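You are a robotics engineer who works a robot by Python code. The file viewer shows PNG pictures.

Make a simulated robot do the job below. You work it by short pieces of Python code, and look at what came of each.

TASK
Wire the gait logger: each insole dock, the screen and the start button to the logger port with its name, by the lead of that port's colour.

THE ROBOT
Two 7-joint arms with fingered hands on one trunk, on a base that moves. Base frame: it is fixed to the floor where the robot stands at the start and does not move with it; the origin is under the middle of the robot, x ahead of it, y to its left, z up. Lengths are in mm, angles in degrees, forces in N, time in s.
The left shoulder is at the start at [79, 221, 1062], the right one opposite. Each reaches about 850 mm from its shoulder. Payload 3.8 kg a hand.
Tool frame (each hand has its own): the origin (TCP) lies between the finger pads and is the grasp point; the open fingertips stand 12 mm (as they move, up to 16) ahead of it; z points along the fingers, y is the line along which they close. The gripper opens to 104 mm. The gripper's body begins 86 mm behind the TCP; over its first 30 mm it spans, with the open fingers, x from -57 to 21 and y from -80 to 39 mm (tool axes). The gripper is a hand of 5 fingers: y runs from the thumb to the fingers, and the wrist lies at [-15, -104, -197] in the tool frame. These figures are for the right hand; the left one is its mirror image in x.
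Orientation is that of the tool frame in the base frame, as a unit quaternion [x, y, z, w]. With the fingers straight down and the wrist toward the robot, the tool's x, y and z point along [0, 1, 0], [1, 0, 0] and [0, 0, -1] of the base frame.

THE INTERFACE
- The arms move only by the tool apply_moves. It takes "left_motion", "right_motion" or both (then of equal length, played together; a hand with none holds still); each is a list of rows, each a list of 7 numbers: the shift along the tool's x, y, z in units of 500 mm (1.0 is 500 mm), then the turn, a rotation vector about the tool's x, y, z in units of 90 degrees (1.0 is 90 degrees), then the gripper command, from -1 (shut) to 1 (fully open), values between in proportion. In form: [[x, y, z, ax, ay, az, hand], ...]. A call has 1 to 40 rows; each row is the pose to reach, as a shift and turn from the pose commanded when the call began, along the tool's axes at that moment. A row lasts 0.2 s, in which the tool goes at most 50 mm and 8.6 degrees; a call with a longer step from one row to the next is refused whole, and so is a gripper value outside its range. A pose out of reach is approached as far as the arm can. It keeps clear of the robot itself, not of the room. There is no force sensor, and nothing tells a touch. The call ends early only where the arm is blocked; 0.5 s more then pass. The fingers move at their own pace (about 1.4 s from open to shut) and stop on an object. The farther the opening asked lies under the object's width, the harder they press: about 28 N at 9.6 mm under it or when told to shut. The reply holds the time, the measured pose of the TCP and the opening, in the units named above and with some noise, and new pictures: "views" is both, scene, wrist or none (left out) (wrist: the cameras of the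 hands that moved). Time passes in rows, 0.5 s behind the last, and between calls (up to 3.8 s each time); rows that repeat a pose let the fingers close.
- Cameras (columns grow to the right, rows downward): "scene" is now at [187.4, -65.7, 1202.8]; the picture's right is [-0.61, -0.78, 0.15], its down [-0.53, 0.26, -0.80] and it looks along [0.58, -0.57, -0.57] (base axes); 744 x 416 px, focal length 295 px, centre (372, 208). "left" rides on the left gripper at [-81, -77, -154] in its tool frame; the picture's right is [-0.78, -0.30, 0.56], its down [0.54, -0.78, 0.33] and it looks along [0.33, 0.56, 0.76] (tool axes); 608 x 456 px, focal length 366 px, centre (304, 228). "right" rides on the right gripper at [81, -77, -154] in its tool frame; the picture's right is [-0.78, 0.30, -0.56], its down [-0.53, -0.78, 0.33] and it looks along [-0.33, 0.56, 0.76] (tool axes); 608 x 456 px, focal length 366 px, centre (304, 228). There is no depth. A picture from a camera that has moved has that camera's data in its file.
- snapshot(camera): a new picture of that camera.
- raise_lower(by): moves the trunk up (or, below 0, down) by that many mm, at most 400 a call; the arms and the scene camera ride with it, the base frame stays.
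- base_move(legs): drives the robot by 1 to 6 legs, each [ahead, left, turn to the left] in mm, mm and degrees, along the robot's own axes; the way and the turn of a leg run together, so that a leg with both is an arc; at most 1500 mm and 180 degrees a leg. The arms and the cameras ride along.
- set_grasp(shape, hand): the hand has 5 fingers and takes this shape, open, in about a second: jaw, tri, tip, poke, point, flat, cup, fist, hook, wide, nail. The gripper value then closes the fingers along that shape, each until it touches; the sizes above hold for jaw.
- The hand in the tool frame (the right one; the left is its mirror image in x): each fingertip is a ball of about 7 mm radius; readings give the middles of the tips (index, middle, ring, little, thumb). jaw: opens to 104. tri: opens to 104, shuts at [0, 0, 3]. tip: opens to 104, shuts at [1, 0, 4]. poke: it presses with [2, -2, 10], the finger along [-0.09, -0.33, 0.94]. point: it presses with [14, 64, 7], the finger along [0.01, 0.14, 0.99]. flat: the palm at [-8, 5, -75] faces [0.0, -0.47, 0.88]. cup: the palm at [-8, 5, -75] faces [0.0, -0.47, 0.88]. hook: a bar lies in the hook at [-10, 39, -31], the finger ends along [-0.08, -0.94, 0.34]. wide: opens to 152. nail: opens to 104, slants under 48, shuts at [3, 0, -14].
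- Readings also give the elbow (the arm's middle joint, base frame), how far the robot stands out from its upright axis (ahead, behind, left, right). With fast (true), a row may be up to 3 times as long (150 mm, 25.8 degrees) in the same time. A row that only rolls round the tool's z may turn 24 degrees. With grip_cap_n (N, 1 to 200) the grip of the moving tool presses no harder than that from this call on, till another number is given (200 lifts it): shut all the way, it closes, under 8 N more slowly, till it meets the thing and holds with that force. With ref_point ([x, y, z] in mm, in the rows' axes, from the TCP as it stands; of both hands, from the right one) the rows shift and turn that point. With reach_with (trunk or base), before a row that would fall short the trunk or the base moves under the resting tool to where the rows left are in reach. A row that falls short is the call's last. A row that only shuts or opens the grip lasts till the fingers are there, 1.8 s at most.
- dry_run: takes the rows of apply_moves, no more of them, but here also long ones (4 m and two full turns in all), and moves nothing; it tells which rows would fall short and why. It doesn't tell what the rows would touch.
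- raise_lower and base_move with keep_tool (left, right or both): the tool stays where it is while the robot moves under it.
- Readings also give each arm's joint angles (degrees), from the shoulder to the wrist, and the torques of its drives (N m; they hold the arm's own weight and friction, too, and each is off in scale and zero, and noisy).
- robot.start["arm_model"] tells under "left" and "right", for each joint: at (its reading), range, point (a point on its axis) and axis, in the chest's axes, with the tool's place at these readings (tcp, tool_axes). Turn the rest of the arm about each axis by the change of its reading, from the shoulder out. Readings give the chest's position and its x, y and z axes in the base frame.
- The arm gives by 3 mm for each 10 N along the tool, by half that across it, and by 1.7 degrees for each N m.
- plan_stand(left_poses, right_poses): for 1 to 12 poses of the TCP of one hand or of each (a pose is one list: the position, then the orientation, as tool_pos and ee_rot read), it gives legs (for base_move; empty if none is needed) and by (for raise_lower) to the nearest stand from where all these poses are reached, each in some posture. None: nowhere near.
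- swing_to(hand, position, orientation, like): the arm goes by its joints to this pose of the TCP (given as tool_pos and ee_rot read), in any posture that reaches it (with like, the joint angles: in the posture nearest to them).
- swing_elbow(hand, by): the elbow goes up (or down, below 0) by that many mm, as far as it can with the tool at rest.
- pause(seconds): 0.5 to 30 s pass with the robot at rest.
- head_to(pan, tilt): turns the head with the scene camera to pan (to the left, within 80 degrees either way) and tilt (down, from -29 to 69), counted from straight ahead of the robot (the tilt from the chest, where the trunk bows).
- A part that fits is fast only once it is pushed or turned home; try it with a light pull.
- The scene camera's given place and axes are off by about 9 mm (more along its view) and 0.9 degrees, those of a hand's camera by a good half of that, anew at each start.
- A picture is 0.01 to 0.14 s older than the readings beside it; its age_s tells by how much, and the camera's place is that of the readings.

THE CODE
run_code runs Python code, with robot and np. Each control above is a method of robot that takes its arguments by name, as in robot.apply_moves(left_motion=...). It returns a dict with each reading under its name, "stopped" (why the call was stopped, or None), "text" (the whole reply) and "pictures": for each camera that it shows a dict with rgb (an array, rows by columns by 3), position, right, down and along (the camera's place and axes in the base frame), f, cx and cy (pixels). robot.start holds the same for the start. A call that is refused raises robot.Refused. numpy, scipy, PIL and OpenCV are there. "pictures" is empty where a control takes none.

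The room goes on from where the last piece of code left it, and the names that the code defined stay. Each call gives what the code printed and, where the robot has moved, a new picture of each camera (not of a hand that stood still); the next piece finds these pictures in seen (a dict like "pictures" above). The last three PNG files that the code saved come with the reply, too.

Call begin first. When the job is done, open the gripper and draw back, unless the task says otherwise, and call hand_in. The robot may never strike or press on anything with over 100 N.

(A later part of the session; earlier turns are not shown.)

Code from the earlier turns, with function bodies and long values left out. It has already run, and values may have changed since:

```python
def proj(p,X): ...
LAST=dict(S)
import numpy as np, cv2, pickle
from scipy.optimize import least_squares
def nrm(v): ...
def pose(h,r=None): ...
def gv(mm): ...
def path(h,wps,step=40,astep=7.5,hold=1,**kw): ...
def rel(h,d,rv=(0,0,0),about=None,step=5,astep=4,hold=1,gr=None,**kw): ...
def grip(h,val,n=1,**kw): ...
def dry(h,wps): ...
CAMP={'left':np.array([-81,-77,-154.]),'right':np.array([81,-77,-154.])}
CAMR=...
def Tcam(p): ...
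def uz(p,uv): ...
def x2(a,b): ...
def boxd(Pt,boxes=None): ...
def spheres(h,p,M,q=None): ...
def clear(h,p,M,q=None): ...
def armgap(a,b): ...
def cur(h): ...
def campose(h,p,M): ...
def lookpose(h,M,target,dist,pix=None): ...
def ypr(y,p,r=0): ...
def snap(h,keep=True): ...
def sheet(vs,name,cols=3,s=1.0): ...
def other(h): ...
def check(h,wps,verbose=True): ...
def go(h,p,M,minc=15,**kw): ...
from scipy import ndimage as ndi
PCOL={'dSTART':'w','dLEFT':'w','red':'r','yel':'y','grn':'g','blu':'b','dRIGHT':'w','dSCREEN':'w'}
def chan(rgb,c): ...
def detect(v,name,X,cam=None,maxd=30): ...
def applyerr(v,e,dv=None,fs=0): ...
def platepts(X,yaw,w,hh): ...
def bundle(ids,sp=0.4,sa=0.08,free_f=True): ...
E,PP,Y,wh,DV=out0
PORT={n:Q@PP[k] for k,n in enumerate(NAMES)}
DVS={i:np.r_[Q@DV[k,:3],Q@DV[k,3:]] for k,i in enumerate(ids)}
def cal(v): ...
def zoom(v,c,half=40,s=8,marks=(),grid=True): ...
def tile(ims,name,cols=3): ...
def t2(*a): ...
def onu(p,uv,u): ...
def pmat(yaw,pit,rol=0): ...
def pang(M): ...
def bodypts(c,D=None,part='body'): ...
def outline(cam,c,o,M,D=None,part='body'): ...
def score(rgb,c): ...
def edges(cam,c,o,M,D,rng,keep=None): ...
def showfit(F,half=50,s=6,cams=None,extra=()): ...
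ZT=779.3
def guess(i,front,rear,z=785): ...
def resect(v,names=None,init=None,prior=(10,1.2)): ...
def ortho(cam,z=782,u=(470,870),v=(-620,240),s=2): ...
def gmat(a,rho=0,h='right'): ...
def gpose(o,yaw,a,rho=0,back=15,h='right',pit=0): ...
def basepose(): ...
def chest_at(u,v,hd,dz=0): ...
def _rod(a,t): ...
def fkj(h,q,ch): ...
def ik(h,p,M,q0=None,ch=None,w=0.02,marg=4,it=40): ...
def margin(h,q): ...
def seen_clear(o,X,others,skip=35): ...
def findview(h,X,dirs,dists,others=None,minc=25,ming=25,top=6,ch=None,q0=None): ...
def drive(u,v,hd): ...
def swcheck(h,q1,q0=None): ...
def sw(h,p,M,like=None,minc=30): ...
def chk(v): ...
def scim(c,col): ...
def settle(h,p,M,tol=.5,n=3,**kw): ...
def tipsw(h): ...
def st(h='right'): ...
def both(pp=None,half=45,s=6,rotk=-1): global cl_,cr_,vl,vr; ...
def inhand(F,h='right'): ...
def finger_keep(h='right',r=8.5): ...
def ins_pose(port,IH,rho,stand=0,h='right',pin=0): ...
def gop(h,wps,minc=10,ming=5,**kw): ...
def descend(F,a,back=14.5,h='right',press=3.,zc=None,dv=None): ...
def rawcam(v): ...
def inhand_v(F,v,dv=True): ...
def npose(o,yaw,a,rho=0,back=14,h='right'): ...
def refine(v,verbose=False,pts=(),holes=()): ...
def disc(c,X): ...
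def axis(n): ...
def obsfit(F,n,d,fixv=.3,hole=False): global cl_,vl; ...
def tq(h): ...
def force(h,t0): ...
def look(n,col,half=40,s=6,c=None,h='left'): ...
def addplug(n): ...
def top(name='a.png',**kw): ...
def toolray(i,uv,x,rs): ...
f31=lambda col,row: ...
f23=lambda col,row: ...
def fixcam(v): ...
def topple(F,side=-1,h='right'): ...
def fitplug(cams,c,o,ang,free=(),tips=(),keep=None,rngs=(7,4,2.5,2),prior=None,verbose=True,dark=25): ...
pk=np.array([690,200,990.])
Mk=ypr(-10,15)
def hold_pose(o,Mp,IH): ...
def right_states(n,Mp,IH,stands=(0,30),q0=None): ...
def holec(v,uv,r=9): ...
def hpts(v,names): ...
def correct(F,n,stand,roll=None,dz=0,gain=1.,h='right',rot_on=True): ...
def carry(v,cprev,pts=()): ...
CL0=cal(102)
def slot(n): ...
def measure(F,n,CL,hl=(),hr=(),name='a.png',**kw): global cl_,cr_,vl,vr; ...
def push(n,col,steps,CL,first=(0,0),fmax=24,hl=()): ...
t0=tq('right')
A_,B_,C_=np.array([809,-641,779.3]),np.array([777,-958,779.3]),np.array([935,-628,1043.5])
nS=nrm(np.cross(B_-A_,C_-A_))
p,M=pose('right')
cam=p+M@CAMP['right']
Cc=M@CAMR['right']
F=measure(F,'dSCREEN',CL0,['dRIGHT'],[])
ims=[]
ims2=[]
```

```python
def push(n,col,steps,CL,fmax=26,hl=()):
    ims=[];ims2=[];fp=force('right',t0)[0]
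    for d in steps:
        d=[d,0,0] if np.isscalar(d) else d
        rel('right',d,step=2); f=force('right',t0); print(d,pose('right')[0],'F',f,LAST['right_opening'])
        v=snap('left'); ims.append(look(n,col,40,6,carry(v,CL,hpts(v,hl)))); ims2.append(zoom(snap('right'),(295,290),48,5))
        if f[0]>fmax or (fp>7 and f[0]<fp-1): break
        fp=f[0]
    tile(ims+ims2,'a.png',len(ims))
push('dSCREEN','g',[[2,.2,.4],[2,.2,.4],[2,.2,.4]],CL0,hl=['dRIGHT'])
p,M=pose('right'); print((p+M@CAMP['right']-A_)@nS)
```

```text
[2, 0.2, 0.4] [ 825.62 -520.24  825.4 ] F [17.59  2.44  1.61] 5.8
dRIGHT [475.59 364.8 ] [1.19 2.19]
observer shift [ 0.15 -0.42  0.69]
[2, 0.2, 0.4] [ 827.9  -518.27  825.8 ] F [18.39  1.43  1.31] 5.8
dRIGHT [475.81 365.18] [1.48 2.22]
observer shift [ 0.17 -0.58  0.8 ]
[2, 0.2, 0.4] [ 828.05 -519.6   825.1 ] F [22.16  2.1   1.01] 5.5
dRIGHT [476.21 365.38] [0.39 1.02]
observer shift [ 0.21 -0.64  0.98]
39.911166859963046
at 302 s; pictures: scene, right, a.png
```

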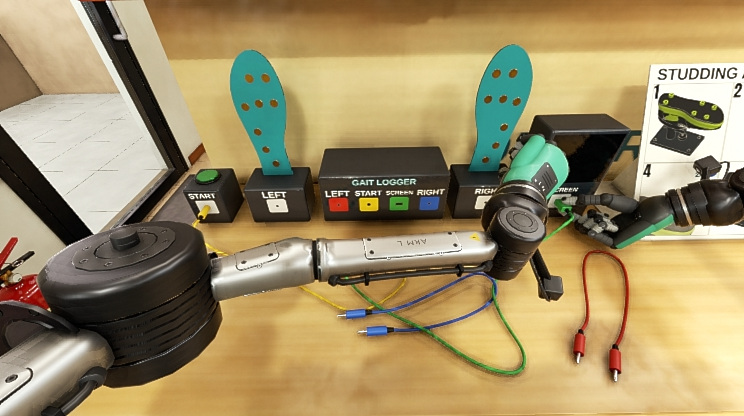

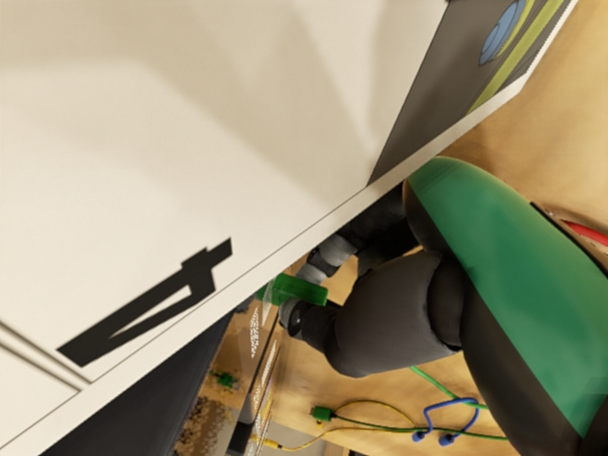

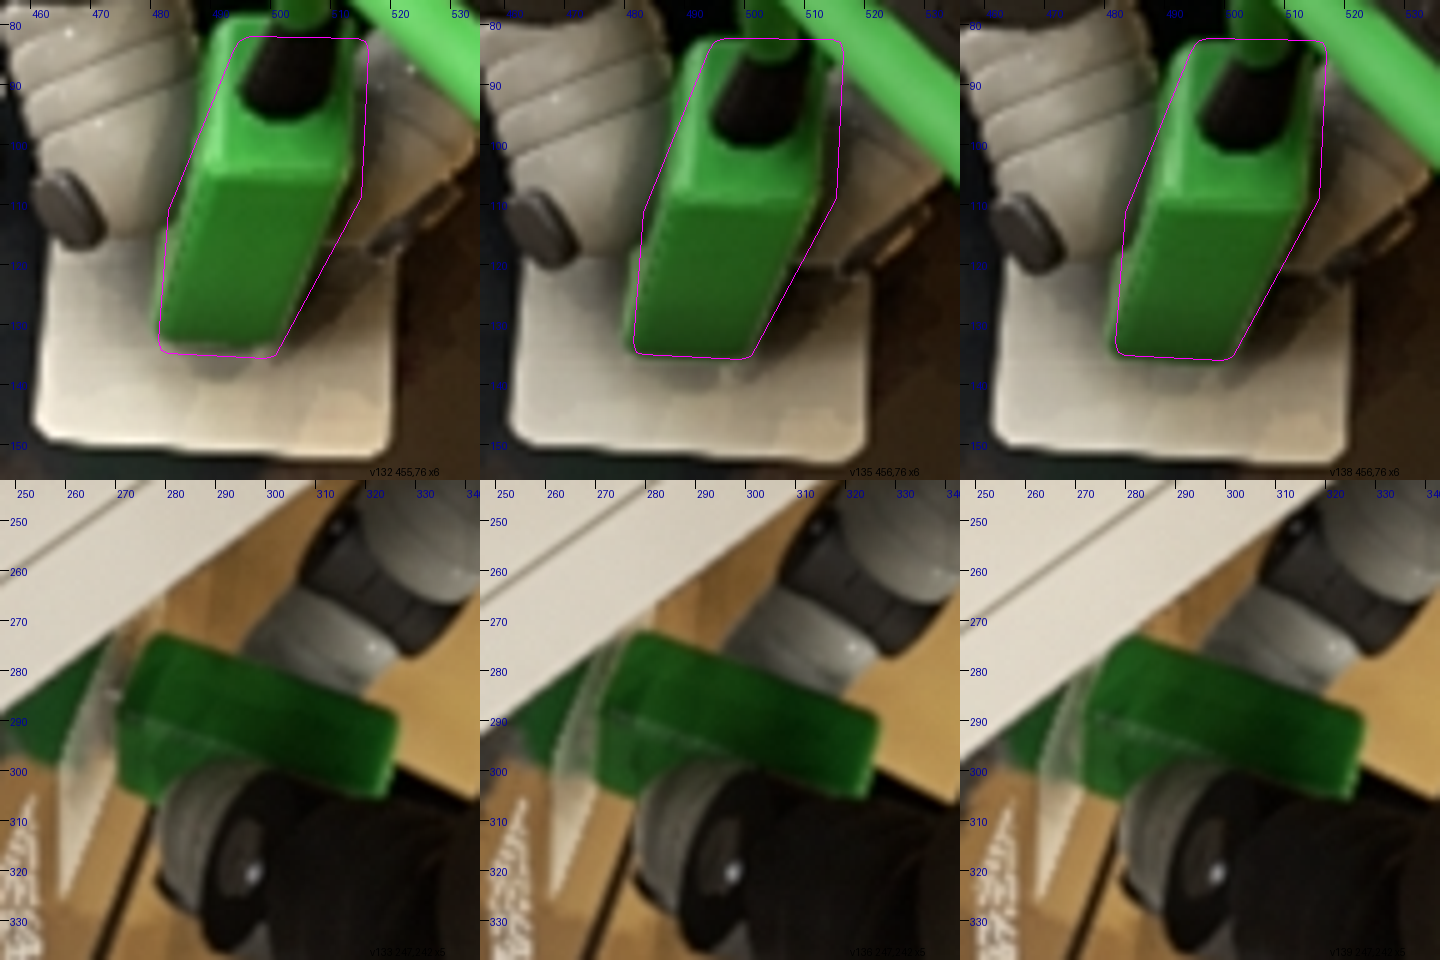

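```python
ims=[]
for d in([-8.5,-.5,-5],[-2.5,0,0],[3,0,0]):
    rel('right',d,step=2); print(d,pose('right')[0],'F',force('right',t0),LAST['right_opening'])
    if d[0]==-2.5: v=snap('left'); ims.append(look('dSCREEN','g',45,6,carry(v,CL0,hpts(v,['dRIGHT']))))
grip('right',gv(19),n=2)
rel('right',[-14,-22,1],step=5); rel('right',[-45,-15,35],step=12)
addplug('dSCREEN')
v=snap('left'); cl_=carry(v,CL0,hpts(v,['dRIGHT'])); ims.append(look('dSCREEN','g',45,6,cl_))
vr=snap('right'); cr_=refine(vr,True)
G=fitplug([cl_,cr_],'g',PORT['dSCREEN'],[0,0,0],rngs=(3,2,1.5)); print(G['o']-PORT['dSCREEN'])
tile(ims+showfit(G,45,6,cams=[cr_]),'a.png',3)
```

```text
[-8.5, -0.5, -5] [ 825.44 -518.82  824.5 ] F [ 0.35  2.89 -2.71] 5.4
[-2.5, 0, 0] [ 824.84 -518.6   824.4 ] F [-6.2   2.17 -1.33] 5.4
dRIGHT [473.33 364.31] [ 2.38 -0.09]
observer shift [-0.06 -0.41 -0.31]
[3, 0, 0] [ 825.22 -518.79  824.2 ] F [-0.15  1.48 -3.56] 5.2
dRIGHT [473.84 364.49] [ 2.41 -0.19]
observer shift [-0.01 -0.44 -0.09]
view 144 right [] 0 [0. 0. 0. 0. 0. 0.]
fit g o [ 846.89 -515.74  824.47] ang [-0.69  0.2   1.09] n [87, 81] med 0.24 sd [0.12 0.2  0.11 0.79 0.37 0.6 ]
[-1.11  0.46  0.37]
at 310 s; pictures: scene, right, a.png
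```

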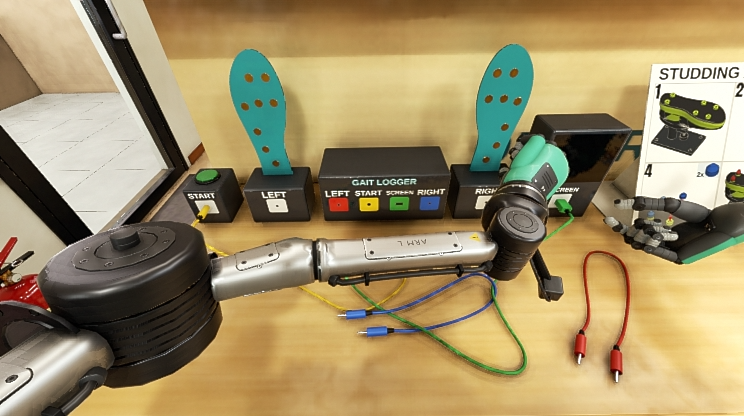

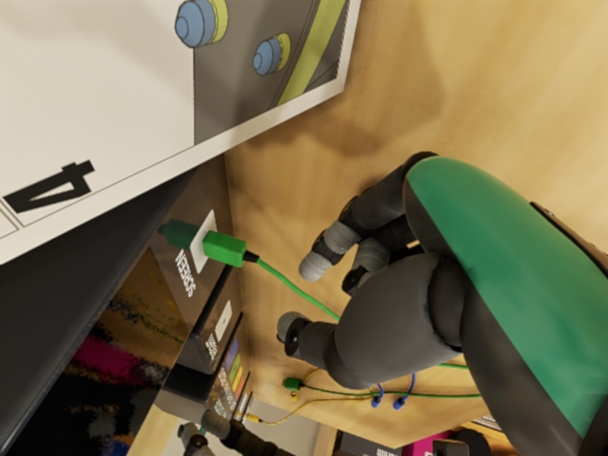

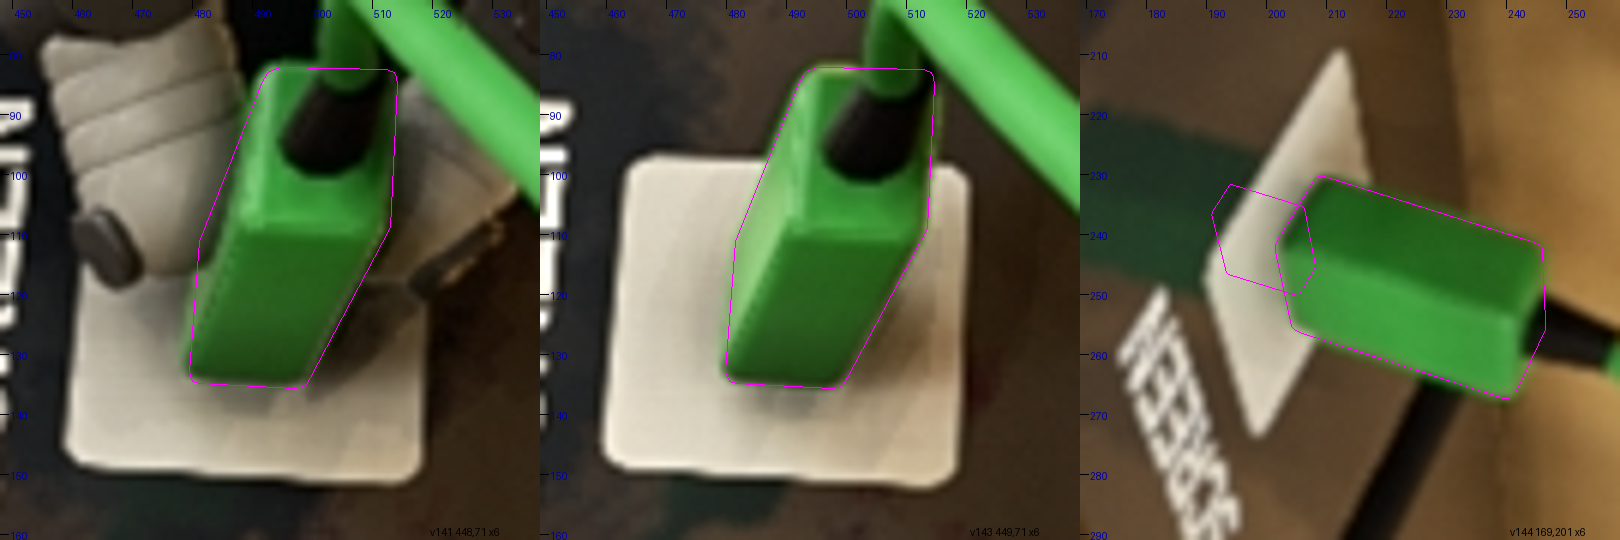

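```python
def plate_fit(v,n,c=None,rng=3):
    """shift of the camera that best lays the plate's outline on its edges"""
    c=dict(c or rawcam(v)); col=PCOL[n]; img=v['rgb'].astype(float); lum=img@[.3,.5,.2] if col in'wy' else chan(v['rgb'],col); p0=c['position'].copy(); x=np.zeros(3)
    for rg in(rng+1.5,rng,2):
        c['position']=p0+x; Q=platepts(PORT[n],0,*wh)[1:]; cen=proj(c,PORT[n]); ob=[]
        for k in range(4):
            for s in np.linspace(.15,.85,16):
                X=Q[k]+(Q[(k+1)%4]-Q[k])*s; q=proj(c,X); t=nrm(proj(c,Q[(k+1)%4])-proj(c,Q[k])); nn=np.array([-t[1],t[0]]); nn*=np.sign(nn@(q-cen))
                ds=np.arange(-rg-1.5,rg+1.51,.25); pp=q+ds[:,None]*nn; pr=ndi.map_coordinates(lum,[pp[:,1]-.5,pp[:,0]-.5],order=1,mode='nearest'); g_=-np.gradient(pr); j=6+np.argmax(g_[6:-6])
                if pr[j-6]-pr[j+6]<25 or pr[j+6]>.62*pr[j-6]: continue
                w=np.clip(g_[j-5:j+6],0,None); ob.append((X,nn,q+nn*(w@ds[j-5:j+6]/w.sum())))
        if len(ob)<8: print('plate: few edges',len(ob)); c['position']=p0; return c
        Xs,Ns,Qs=[np.array([o[k] for o in ob]) for k in range(3)]
        def f(x):
            r=((proj(c|{'position':p0+x},Xs)-Qs)*Ns).sum(1)/.4; return np.r_[x/1.,.5*np.sign(r)*np.sqrt(np.log1p(r**2))]
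        x=least_squares(f,x).x
    c['position']=p0+x; print('plate',n,len(ob),'shift',x); return c
def plate(n): return platepts(PORT[n],0,*wh)[[1,2,3,4,1]]
cr_=plate_fit(vr,'dSCREEN'); cl_=plate_fit(v,'dSCREEN',cl_)
G=fitplug([cl_,cr_],'g',PORT['dSCREEN'],[0,0,0],rngs=(3,2,1.5)); print(G['o']-PORT['dSCREEN'])
tile(showfit(G,45,7,extra=[plate('dSCREEN')]),'b.png',2)
pl,Ml=pose('left'); gop('left',[(pl+[-70,20,40],Ml),(np.array([720,-120,990.]),ypr(-25,30)),(pk,Mk)],minc=25,step=30); print(LAST['left_joint angles'])
cs_=top()
```

```text
plate dSCREEN 53 shift [ 0.42 -0.37  0.33]
plate dSCREEN 60 shift [-1.1   0.62  0.01]
fit g o [ 847.4  -516.04  824.3 ] ang [-1.95  0.13  0.29] n [86, 79] med 0.2 sd [0.12 0.19 0.11 0.87 0.39 0.64]
[-0.6   0.15  0.2 ]
check left clear (72.3, 0) gap 159.0 ikerr 0.0 [74, 102, -46, 124, 87, -49, 21]
OFF left [692.48 199.31 991.6 ] err [ 2.48 -0.69  1.6 ] 0.1

[76.7, 100.4, -47.9, 123.5, 86.0, -50.2, 20.8]
at 315 s; pictures: scene, left, b.png, a.png
```

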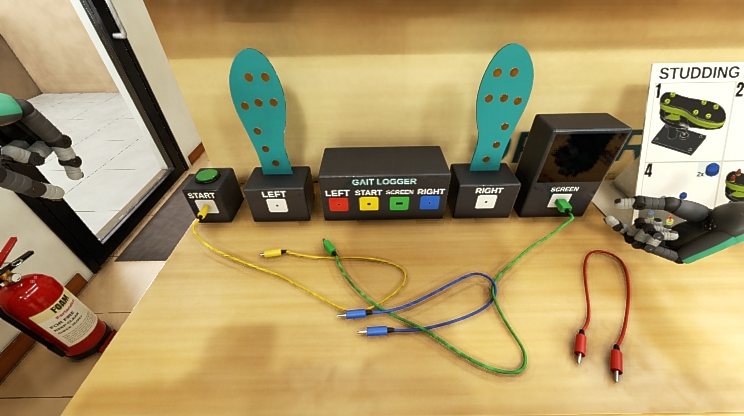

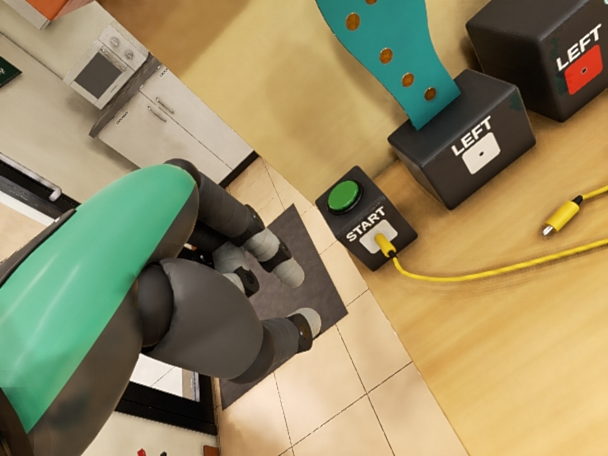

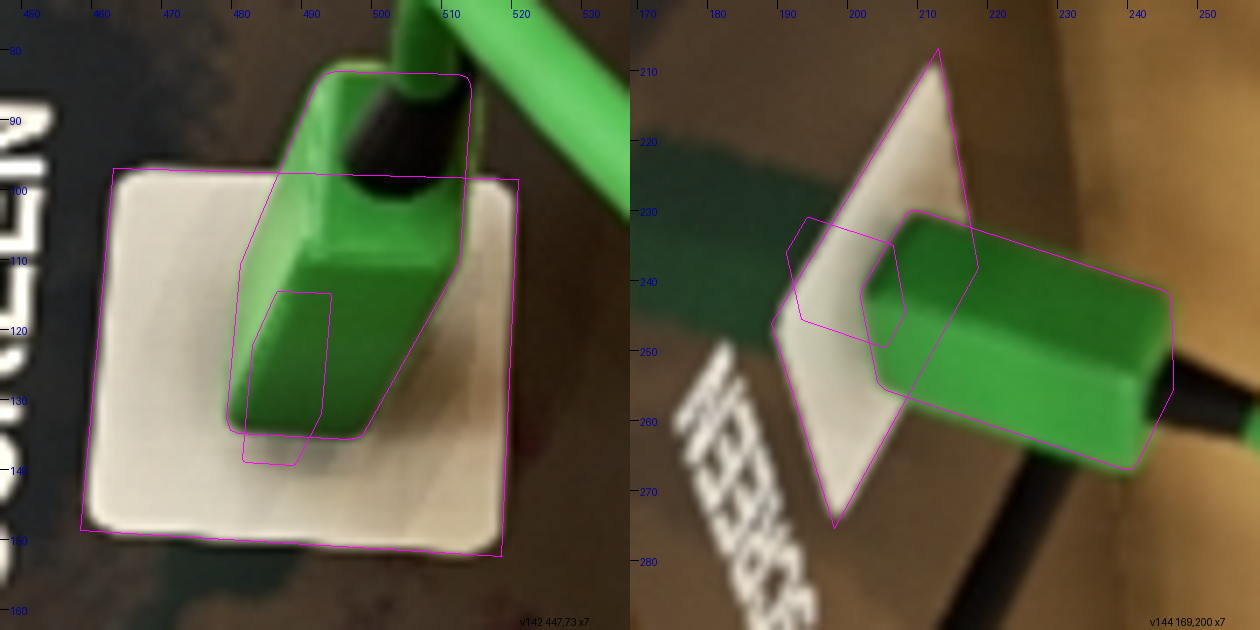

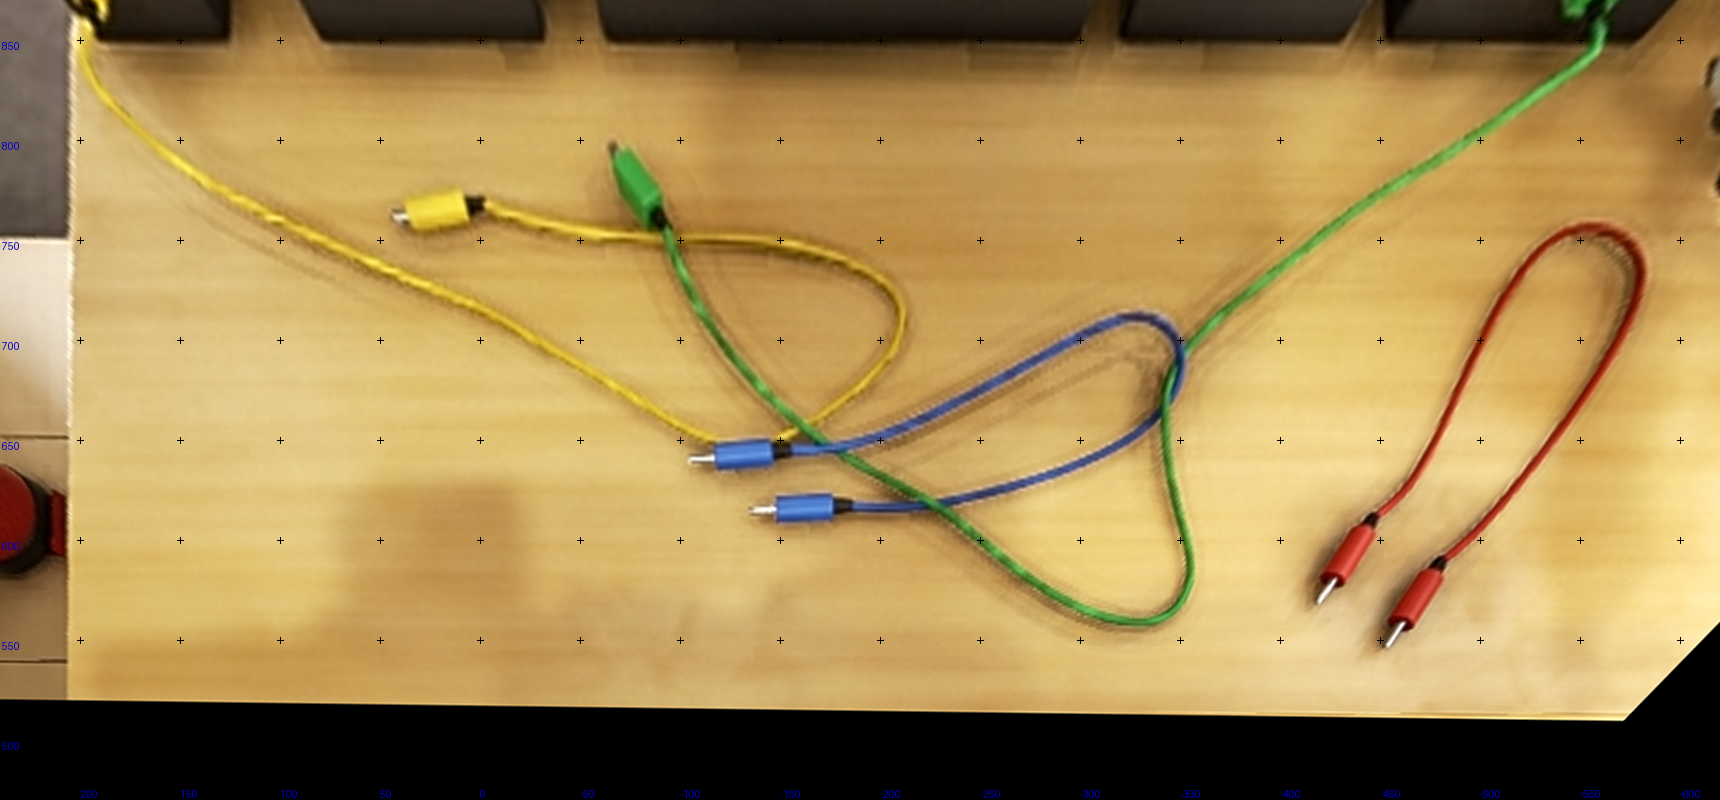

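```python
grip('right',gv(26),grip_cap_n=200)
oB=np.array([781,-72,788.]); yawB=33
pg,Mg=gpose(np.r_[oB[:2],ZT+10.5],yawB,42,0,back=15.5)
p,M=pose('right')
w=[(p+[-40,30,70],M),gpose([740,-300,900],15,42,35),(pg+[-10,-10,70],Mg),(pg+[0,0,22],Mg)]
gop('right',w,step=25,minc=5); st(); print(LAST['right_joint angles'])
vr=snap('right'); cr_=refine(vr,True)
F=fitplug([cr_],'g',oB,[yawB,0,90],prior=[20,20,.1,30,.1,.1],keep=finger_keep())
tile(showfit(F,50,7),'a.png',1)
```

```text
check right clear (31.3, 6) gap 171.1 ikerr 0.3 [77, 9, -82, 95, 10, -100, 147]
[766.65 -79.36 815.1 ] tips [780.23 -94.15 811.9  756.57 -60.63 812.92] tq [19.58, -2.49, 4.5, 3.53, -0.72, -0.11, -0.1] op 26.8
[80.5, 8.6, -85.4, 94.3, 13.6, -99.2, 149.7]
view 146 right ['red', 'yel', 'grn', 'blu'] 0 [-0.41 -0.39 -0.06 -0.06 -0.    0.03]
fit g o [779.66 -72.62 787.99] ang [36.22  0.   90.  ] n [68] med 0.23 sd [0.18 0.19 0.1  0.76 0.1  0.1 ]
at 321 s; pictures: scene, right, a.png
```

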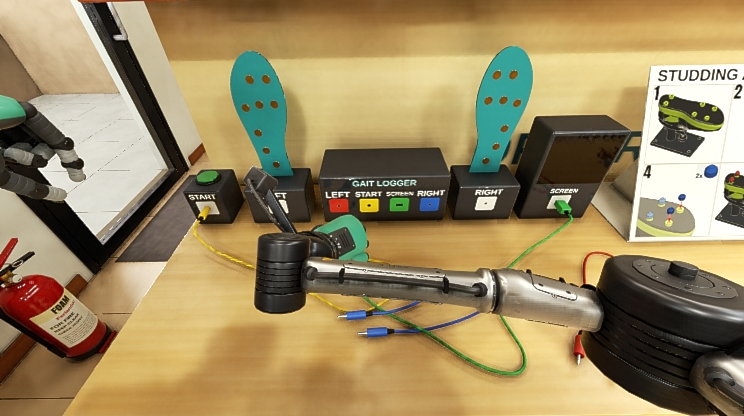

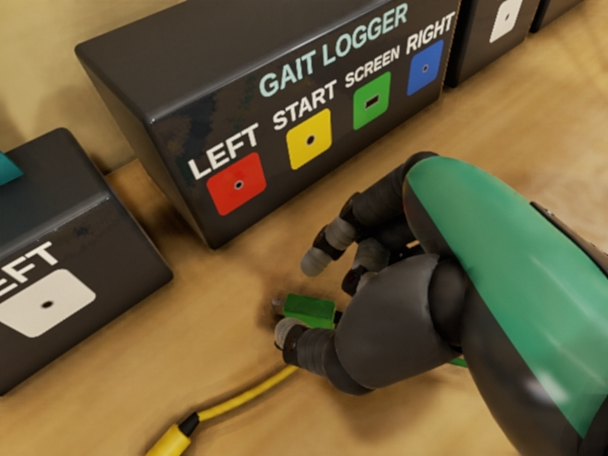

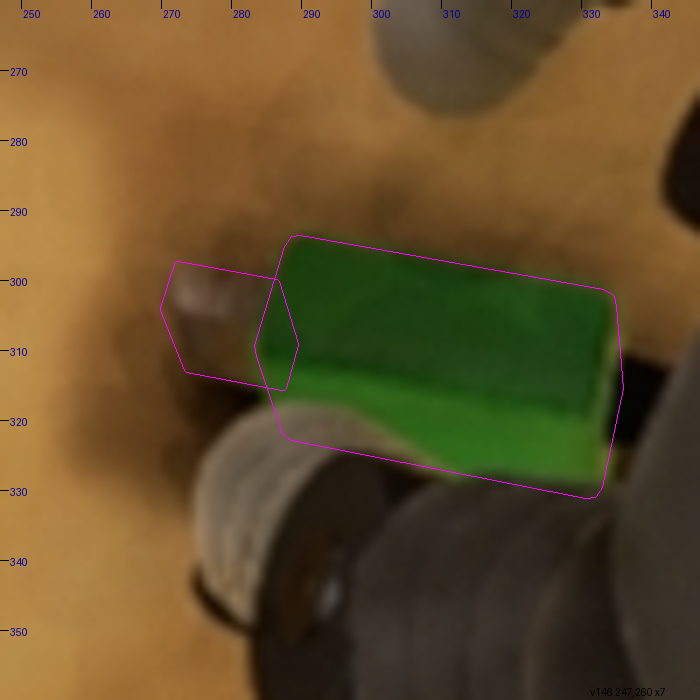

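```python
grip('right',gv(21))
pg,Mg=gpose(np.r_[F['o'][:2],ZT+10.8],F['ang'][0],42,0,back=14); pg=pg-DVS[vr['id']][:3]
p,M=pose('right'); path('right',[(np.r_[pg[:2],p[2]-3],Mg),(pg,Mg)],step=5); st(); A=zoom(snap('right'),(300,295),50,6)
grip('right',-1,n=2,grip_cap_n=5); st(); v1=snap('right'); B=zoom(v1,(300,295),50,6)
grip('right',-1,n=2,grip_cap_n=22); rel('right',[0,-3,18],step=5); st(); print(LAST['right_fingertips']); v2=snap('right'); C=zoom(v2,(300,295),50,6)
c1=refine(v1); F1=fitplug([c1],'g',F['o'],F['ang'],prior=[20,20,.1,30,.1,5],keep=finger_keep()); IH=inhand_v(F1,v1); print(IH)
tile([A,B,C],'a.png',3)
```

```text
[765.23 -81.66 793.6 ] tips [777.33 -94.48 790.53 756.55 -65.57 791.47] tq [18.17, -2.52, 4.11, 3.55, -0.66, -0.01, -0.08] op 20.7
[765.23 -81.66 793.1 ] tips [774.36 -88.98 790.84 761.23 -69.83 791.38] tq [18.95, -3.48, 4.51, 3.31, -0.74, -0.16, -0.08] op 8.5
[765.64 -85.23 809.8 ] tips [774.76 -92.54 807.54 760.3  -75.63 808.21] tq [19.82, -2.57, 4.38, 3.22, -0.72, -0.08, -0.09] op 7.0
[[0.7, 11.3, 3.7], [-7.8, -1.6, -59.3], [-25.0, -3.9, -65.0], [-37.5, -4.7, -70.6], [0.0, -10.9, 2.1]]
fit g o [780.51 -73.4  787.99] ang [35.66  0.   88.81] n [45] med 0.14 sd [0.17 0.14 0.1  0.84 0.1  1.3 ]
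(array([10.33,  2.53, 15.12]), array([[ 0.74,  0.67,  0.  ],
       [ 0.01, -0.02,  1.  ],
       [ 0.67, -0.74, -0.02]]))
at 327 s; pictures: scene, right, a.png
```

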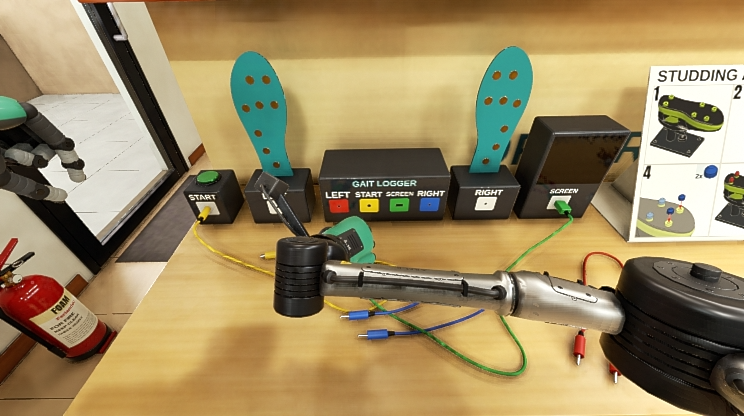

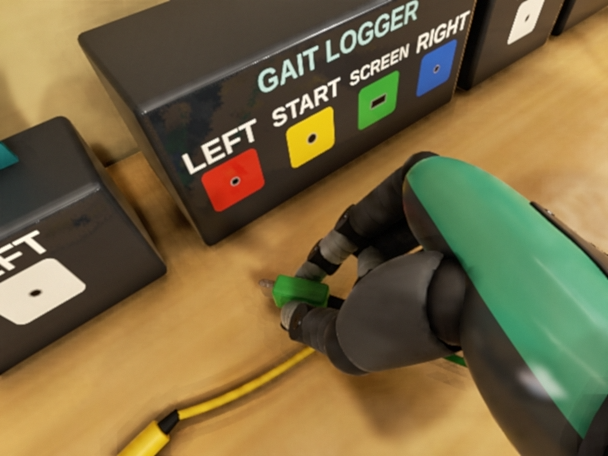

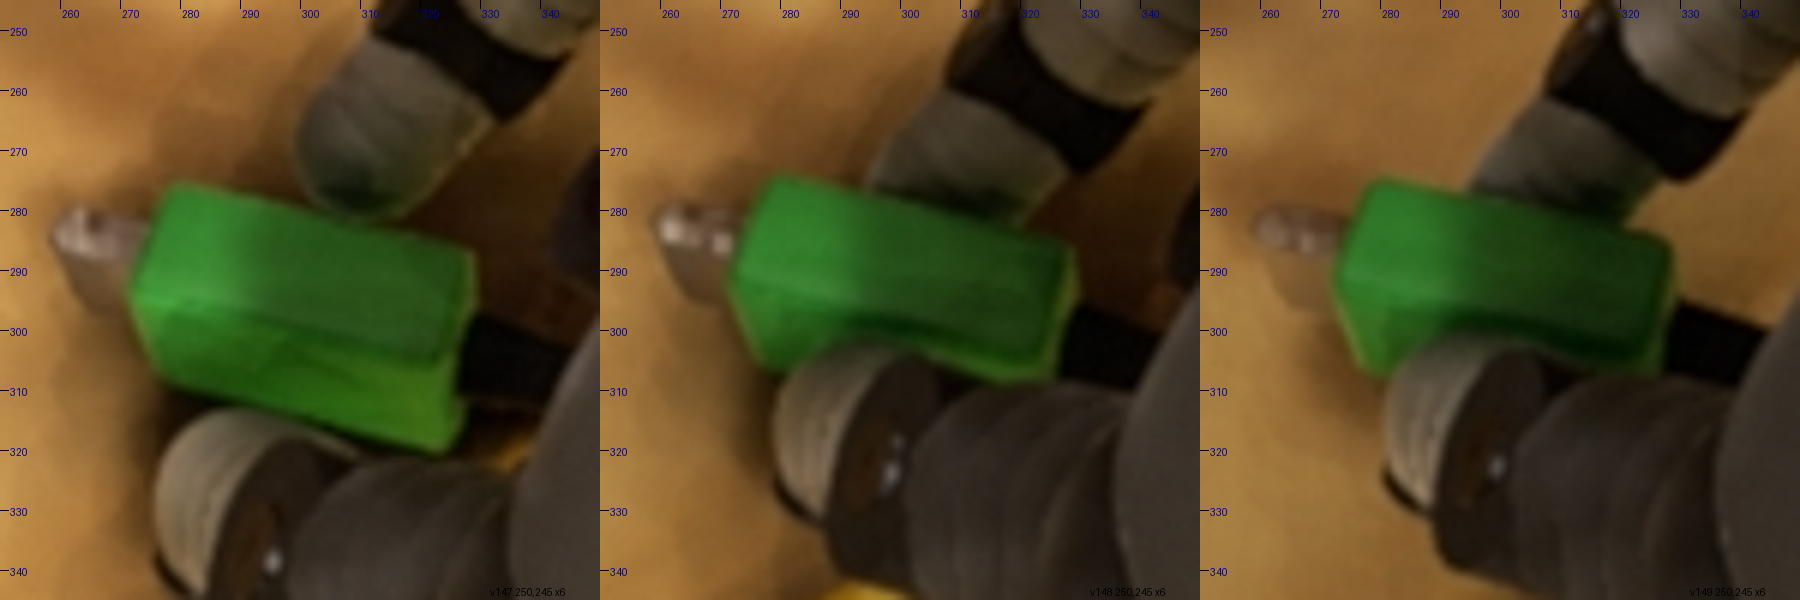

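```python
w=[hold_pose([785,-130,845],pmat(25,0,120),IH),hold_pose([800,-205,845],pmat(0,0,180),IH)]
gop('right',w,step=12,astep=5,minc=5); print(LAST['right_opening'],LAST['right_joint angles']); B=zoom(snap('right'),(300,295),50,6); tile([B],'a.png',1)
OTH=right_states('grn',pmat(0,0,180),IH)
oo=findview('left',PORT['grn']-[8,0,0],[(az,el) for az in(-45,-58) for el in(15,28,40)],[200,230],others=OTH+[cur('right')],top=8)
```

```text
check right clear (26.0, 4) gap 209.0 ikerr 0.0 [36, 31, -27, 112, 51, -61, 168]
7.7 [31.1, 20.2, -17.8, 111.5, 46.3, -68.3, 160.3]
[ 37.  18. -19.  99.  49. -65. 154.] 0.0
[ 32.  19. -18. 106.  47. -66. 156.] 0.0
24.0 [ 888.19 -209.84  946.04] [93, 25, -75, 84, 64, -36, -66] (-45, 40, 200, (510, 110), 46.6, 77.4)
23.8 [ 853.56 -169.19  963.3 ] [91, 40, -78, 101, 46, -23, -45] (-45, 28, 230, (510, 110), 64.3, 87.4)
23.7 [ 852.29 -217.76  969.14] [95, 29, -76, 93, 66, -38, -77] (-45, 40, 230, (510, 110), 65.6, 71.0)
23.2 [ 882.79 -224.51  947.22] [92, 24, -73, 78, 92, -37, -101] (-58, 40, 200, (510, 110), 47.0, 73.9)
23.2 [ 872.29 -187.92  949.21] [92, 35, -82, 95, 44, -21, -43] (-45, 28, 200, (510, 110), 49.1, 72.1)
22.9 [ 902.62 -183.75  936.22] [90, 26, -72, 82, 61, -38, -54] (-45, 40, 200, (510, 110), 40.8, 95.1)
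22.7 [ 871.94 -193.59  965.33] [92, 29, -72, 90, 64, -40, -65] (-45, 40, 230, (510, 110), 54.6, 90.8)
22.5 [ 868.86 -144.68  951.05] [87, 40, -74, 99, 45, -25, -34] (-45, 28, 230, (510, 110), 51.5, 104.5)
at 331 s; pictures: scene, right, a.png
```

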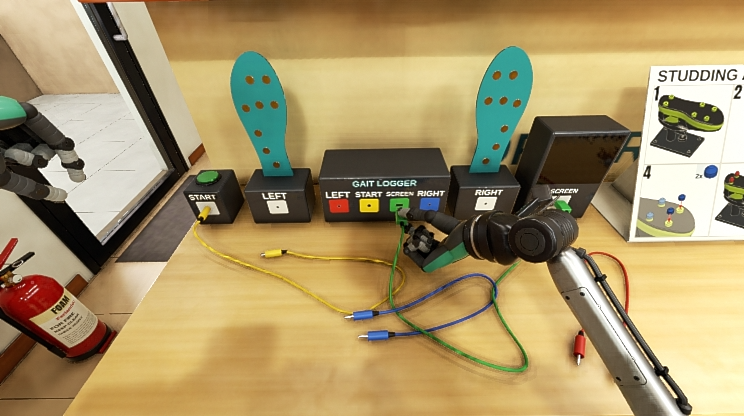

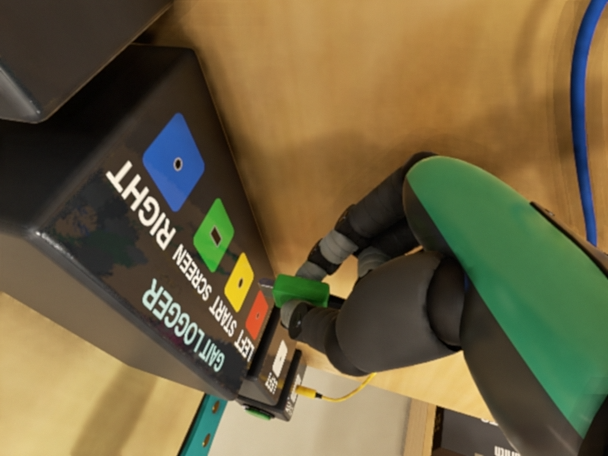

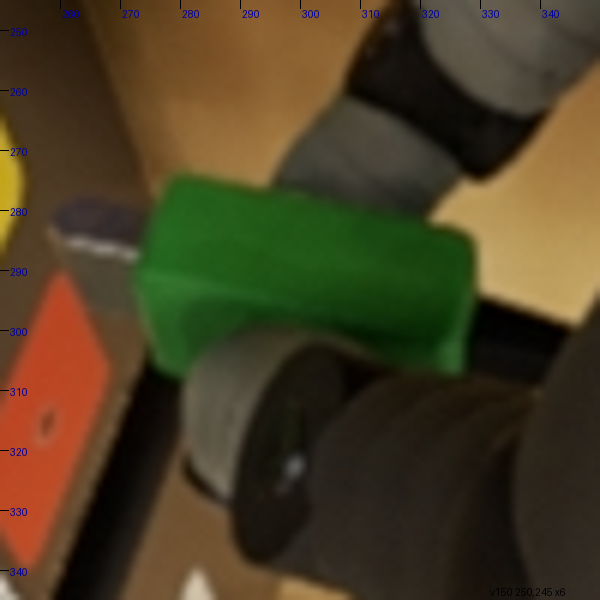

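```python
_,pl,Ml,ql,_=oo[1]
gop('left',[(pl+[-90,90,20],Ml),(pl,Ml)],minc=25,step=30); print(LAST['left_joint angles'])
vl=snap('left'); CL0=refine(vl,True)
gop('right',[hold_pose(PORT['grn']-[26,0,-3],pmat(0,0,180),IH)],step=8,astep=5,minc=-5); st()
def measure(F,n,name='a.png',**kw):
    global vl,vr,cl_,cr_
    vl,vr=snap('left'),snap('right'); cl_=plate_fit(vl,n,refine(vl,True)); cr_=plate_fit(vr,n,refine(vr,True))
    G=fitplug([cl_,cr_],F['c'],F['o'],F['ang'],keep=finger_keep(r=8),rngs=(5,3,2,1.5),**kw); print('tip rel',G['tip']-PORT[n])
    tile(showfit(G,50,8,extra=[axis(n),plate(n)]+([slot(n)] if F['c']=='g' else [])),name,2); return G
p,M=pose('right'); F=measure(dict(c='g',o=p+M@IH[0],ang=[0,0,180]),'grn')
```

```text
check left clear (64.3, 0) gap 87.4 ikerr 0.1 [83, 38, -70, 101, 48, -27, -53]
[85.3, 38.7, -70.8, 101.8, 48.2, -27.3, -51.7]
view 151 left ['grn'] 0 [ 0.24  0.05  1.06 -0.   -0.    0.  ]
check right clear (8.0, 4) gap 103.8 ikerr 0.0 [33, 19, -17, 106, 48, -67, 156]
[ 803.38 -215.27  829.5 ] tips [ 806.55 -212.77  818.3   806.01 -213.58  840.88] tq [16.17, 0.24, 1.91, 7.62, 0.19, 0.97, 0.0] op 7.7
view 152 left [] 0 [0. 0. 0. 0. 0. 0.]
plate grn 64 shift [-0.31  0.36  1.23]
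view 153 right [] 0 [0. 0. 0. 0. 0. 0.]
plate grn 64 shift [ 0.86 -1.4   0.48]
fit g o [ 820.06 -213.16  828.09] ang [  0.24   2.56 181.31] n [66, 49] med 0.3 sd [0.09 0.23 0.12 0.83 0.52 1.  ]
tip rel [-18.92  -2.9    4.47]
at 337 s; pictures: scene, right, left, a.png
```

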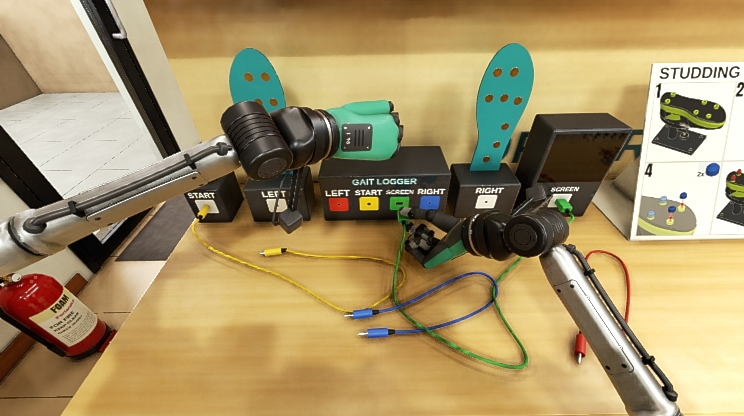

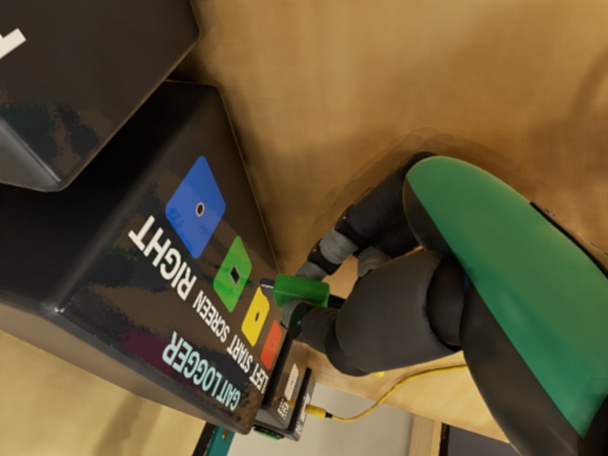

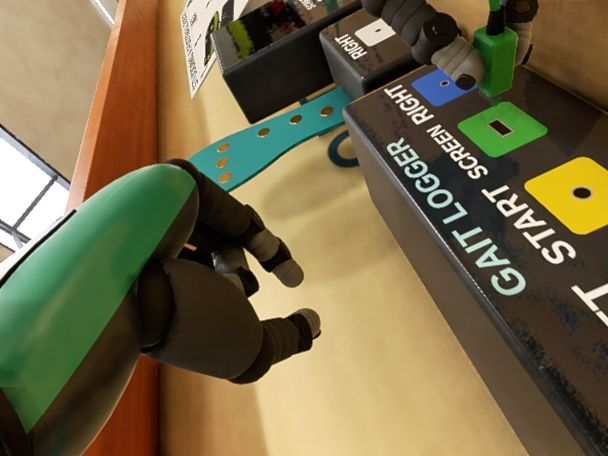

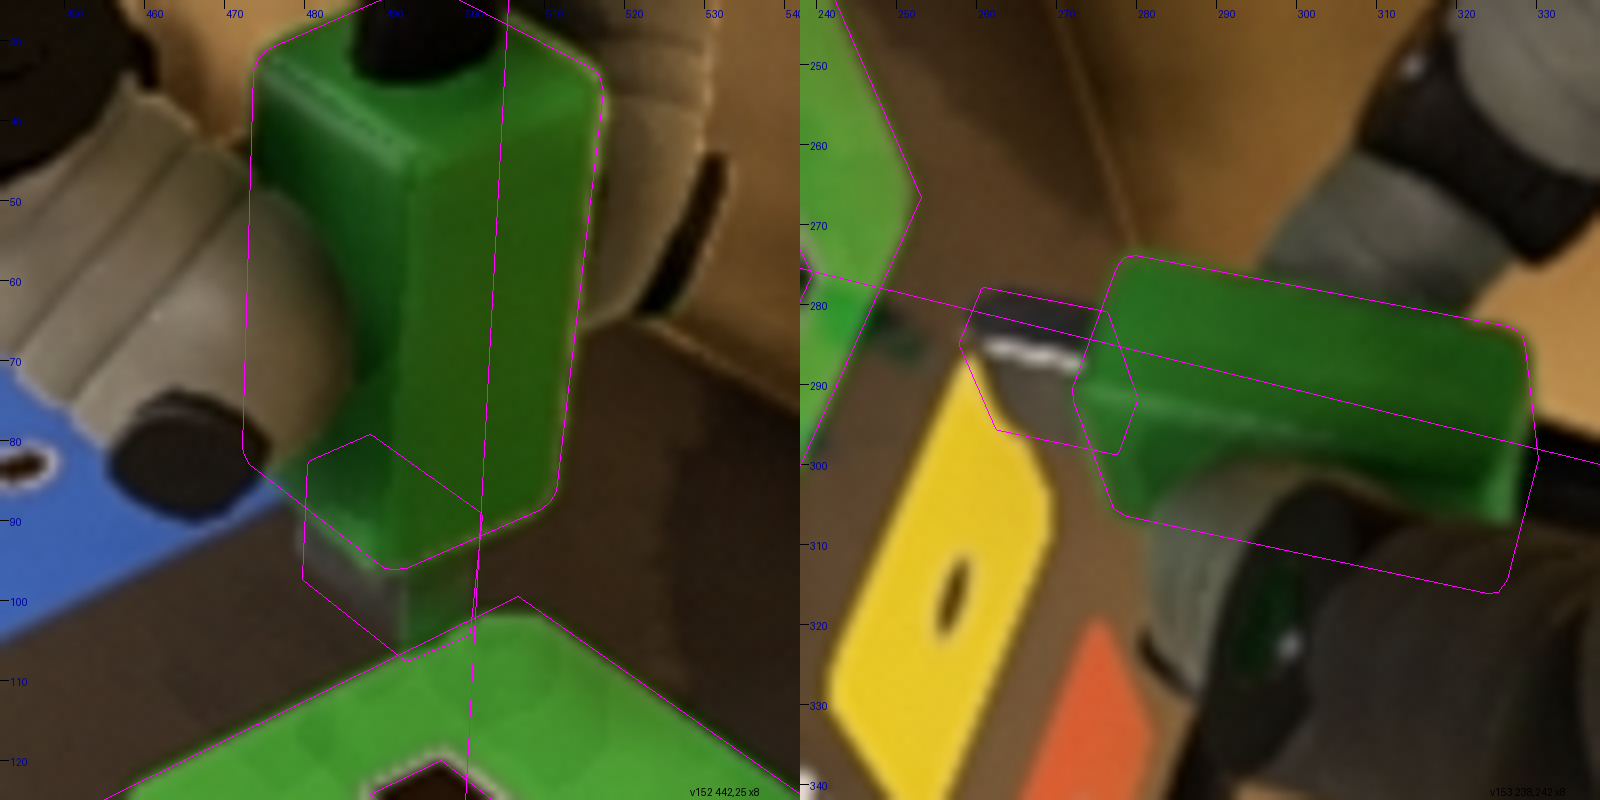

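```python
t0=tq('right')
F=correct(F,'grn',10,179); st(); print(force('right',t0)); F=measure(F,'grn',name='b.png')
F=correct(F,'grn',3.5,179.5,gain=.4); st(); print(force('right',t0)); F=measure(F,'grn')
```

```text
corr [ 8.92  2.9  -4.47] [-2.31  2.56 -0.29]
[ 811.98 -211.08  825.3 ] tips [ 814.59 -209.04  813.86  815.17 -208.94  836.46] tq [16.67, 0.31, 1.99, 8.06, 0.17, 0.94, 0.0] op 7.0
[-0.95 -0.54  0.85]
view 154 left [] 0 [0. 0. 0. 0. 0. 0.]
plate grn 59 shift [-0.2   0.34  1.28]
view 155 right ['yel'] 0 [ 0.16  0.02  0.45 -0.01 -0.   -0.  ]
plate grn 64 shift [-0.11 -0.83  0.42]
fit g o [ 828.93 -209.1   823.26] ang [  1.7   -0.04 179.02] n [50, 45] med 0.22 sd [0.1  0.23 0.13 0.99 0.59 1.16]
tip rel [-10.05   1.39  -0.77]
corr [ 6.55 -1.39  0.77] [ 0.19 -0.01 -0.68]
[ 817.42 -213.3   826.4 ] tips [ 820.05 -211.3   814.96  820.66 -211.21  837.55] tq [17.21, -0.12, 1.8, 8.09, 0.14, 1.13, 0.01] op 7.0
[0.7  0.66 0.82]
view 156 left [] 0 [0. 0. 0. 0. 0. 0.]
plate grn 56 shift [-0.23  0.3   1.3 ]
view 157 right [] 0 [0. 0. 0. 0. 0. 0.]
plate grn 59 shift [ 0.89 -1.25  0.31]
fit g o [ 834.63 -211.05  824.22] ang [  0.91  -0.09 178.91] n [37, 36] med 0.19 sd [0.13 0.29 0.13 1.19 0.58 1.33]
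tip rel [-4.34 -0.69  0.18]
at 339 s; pictures: scene, right, b.png, a.png
```

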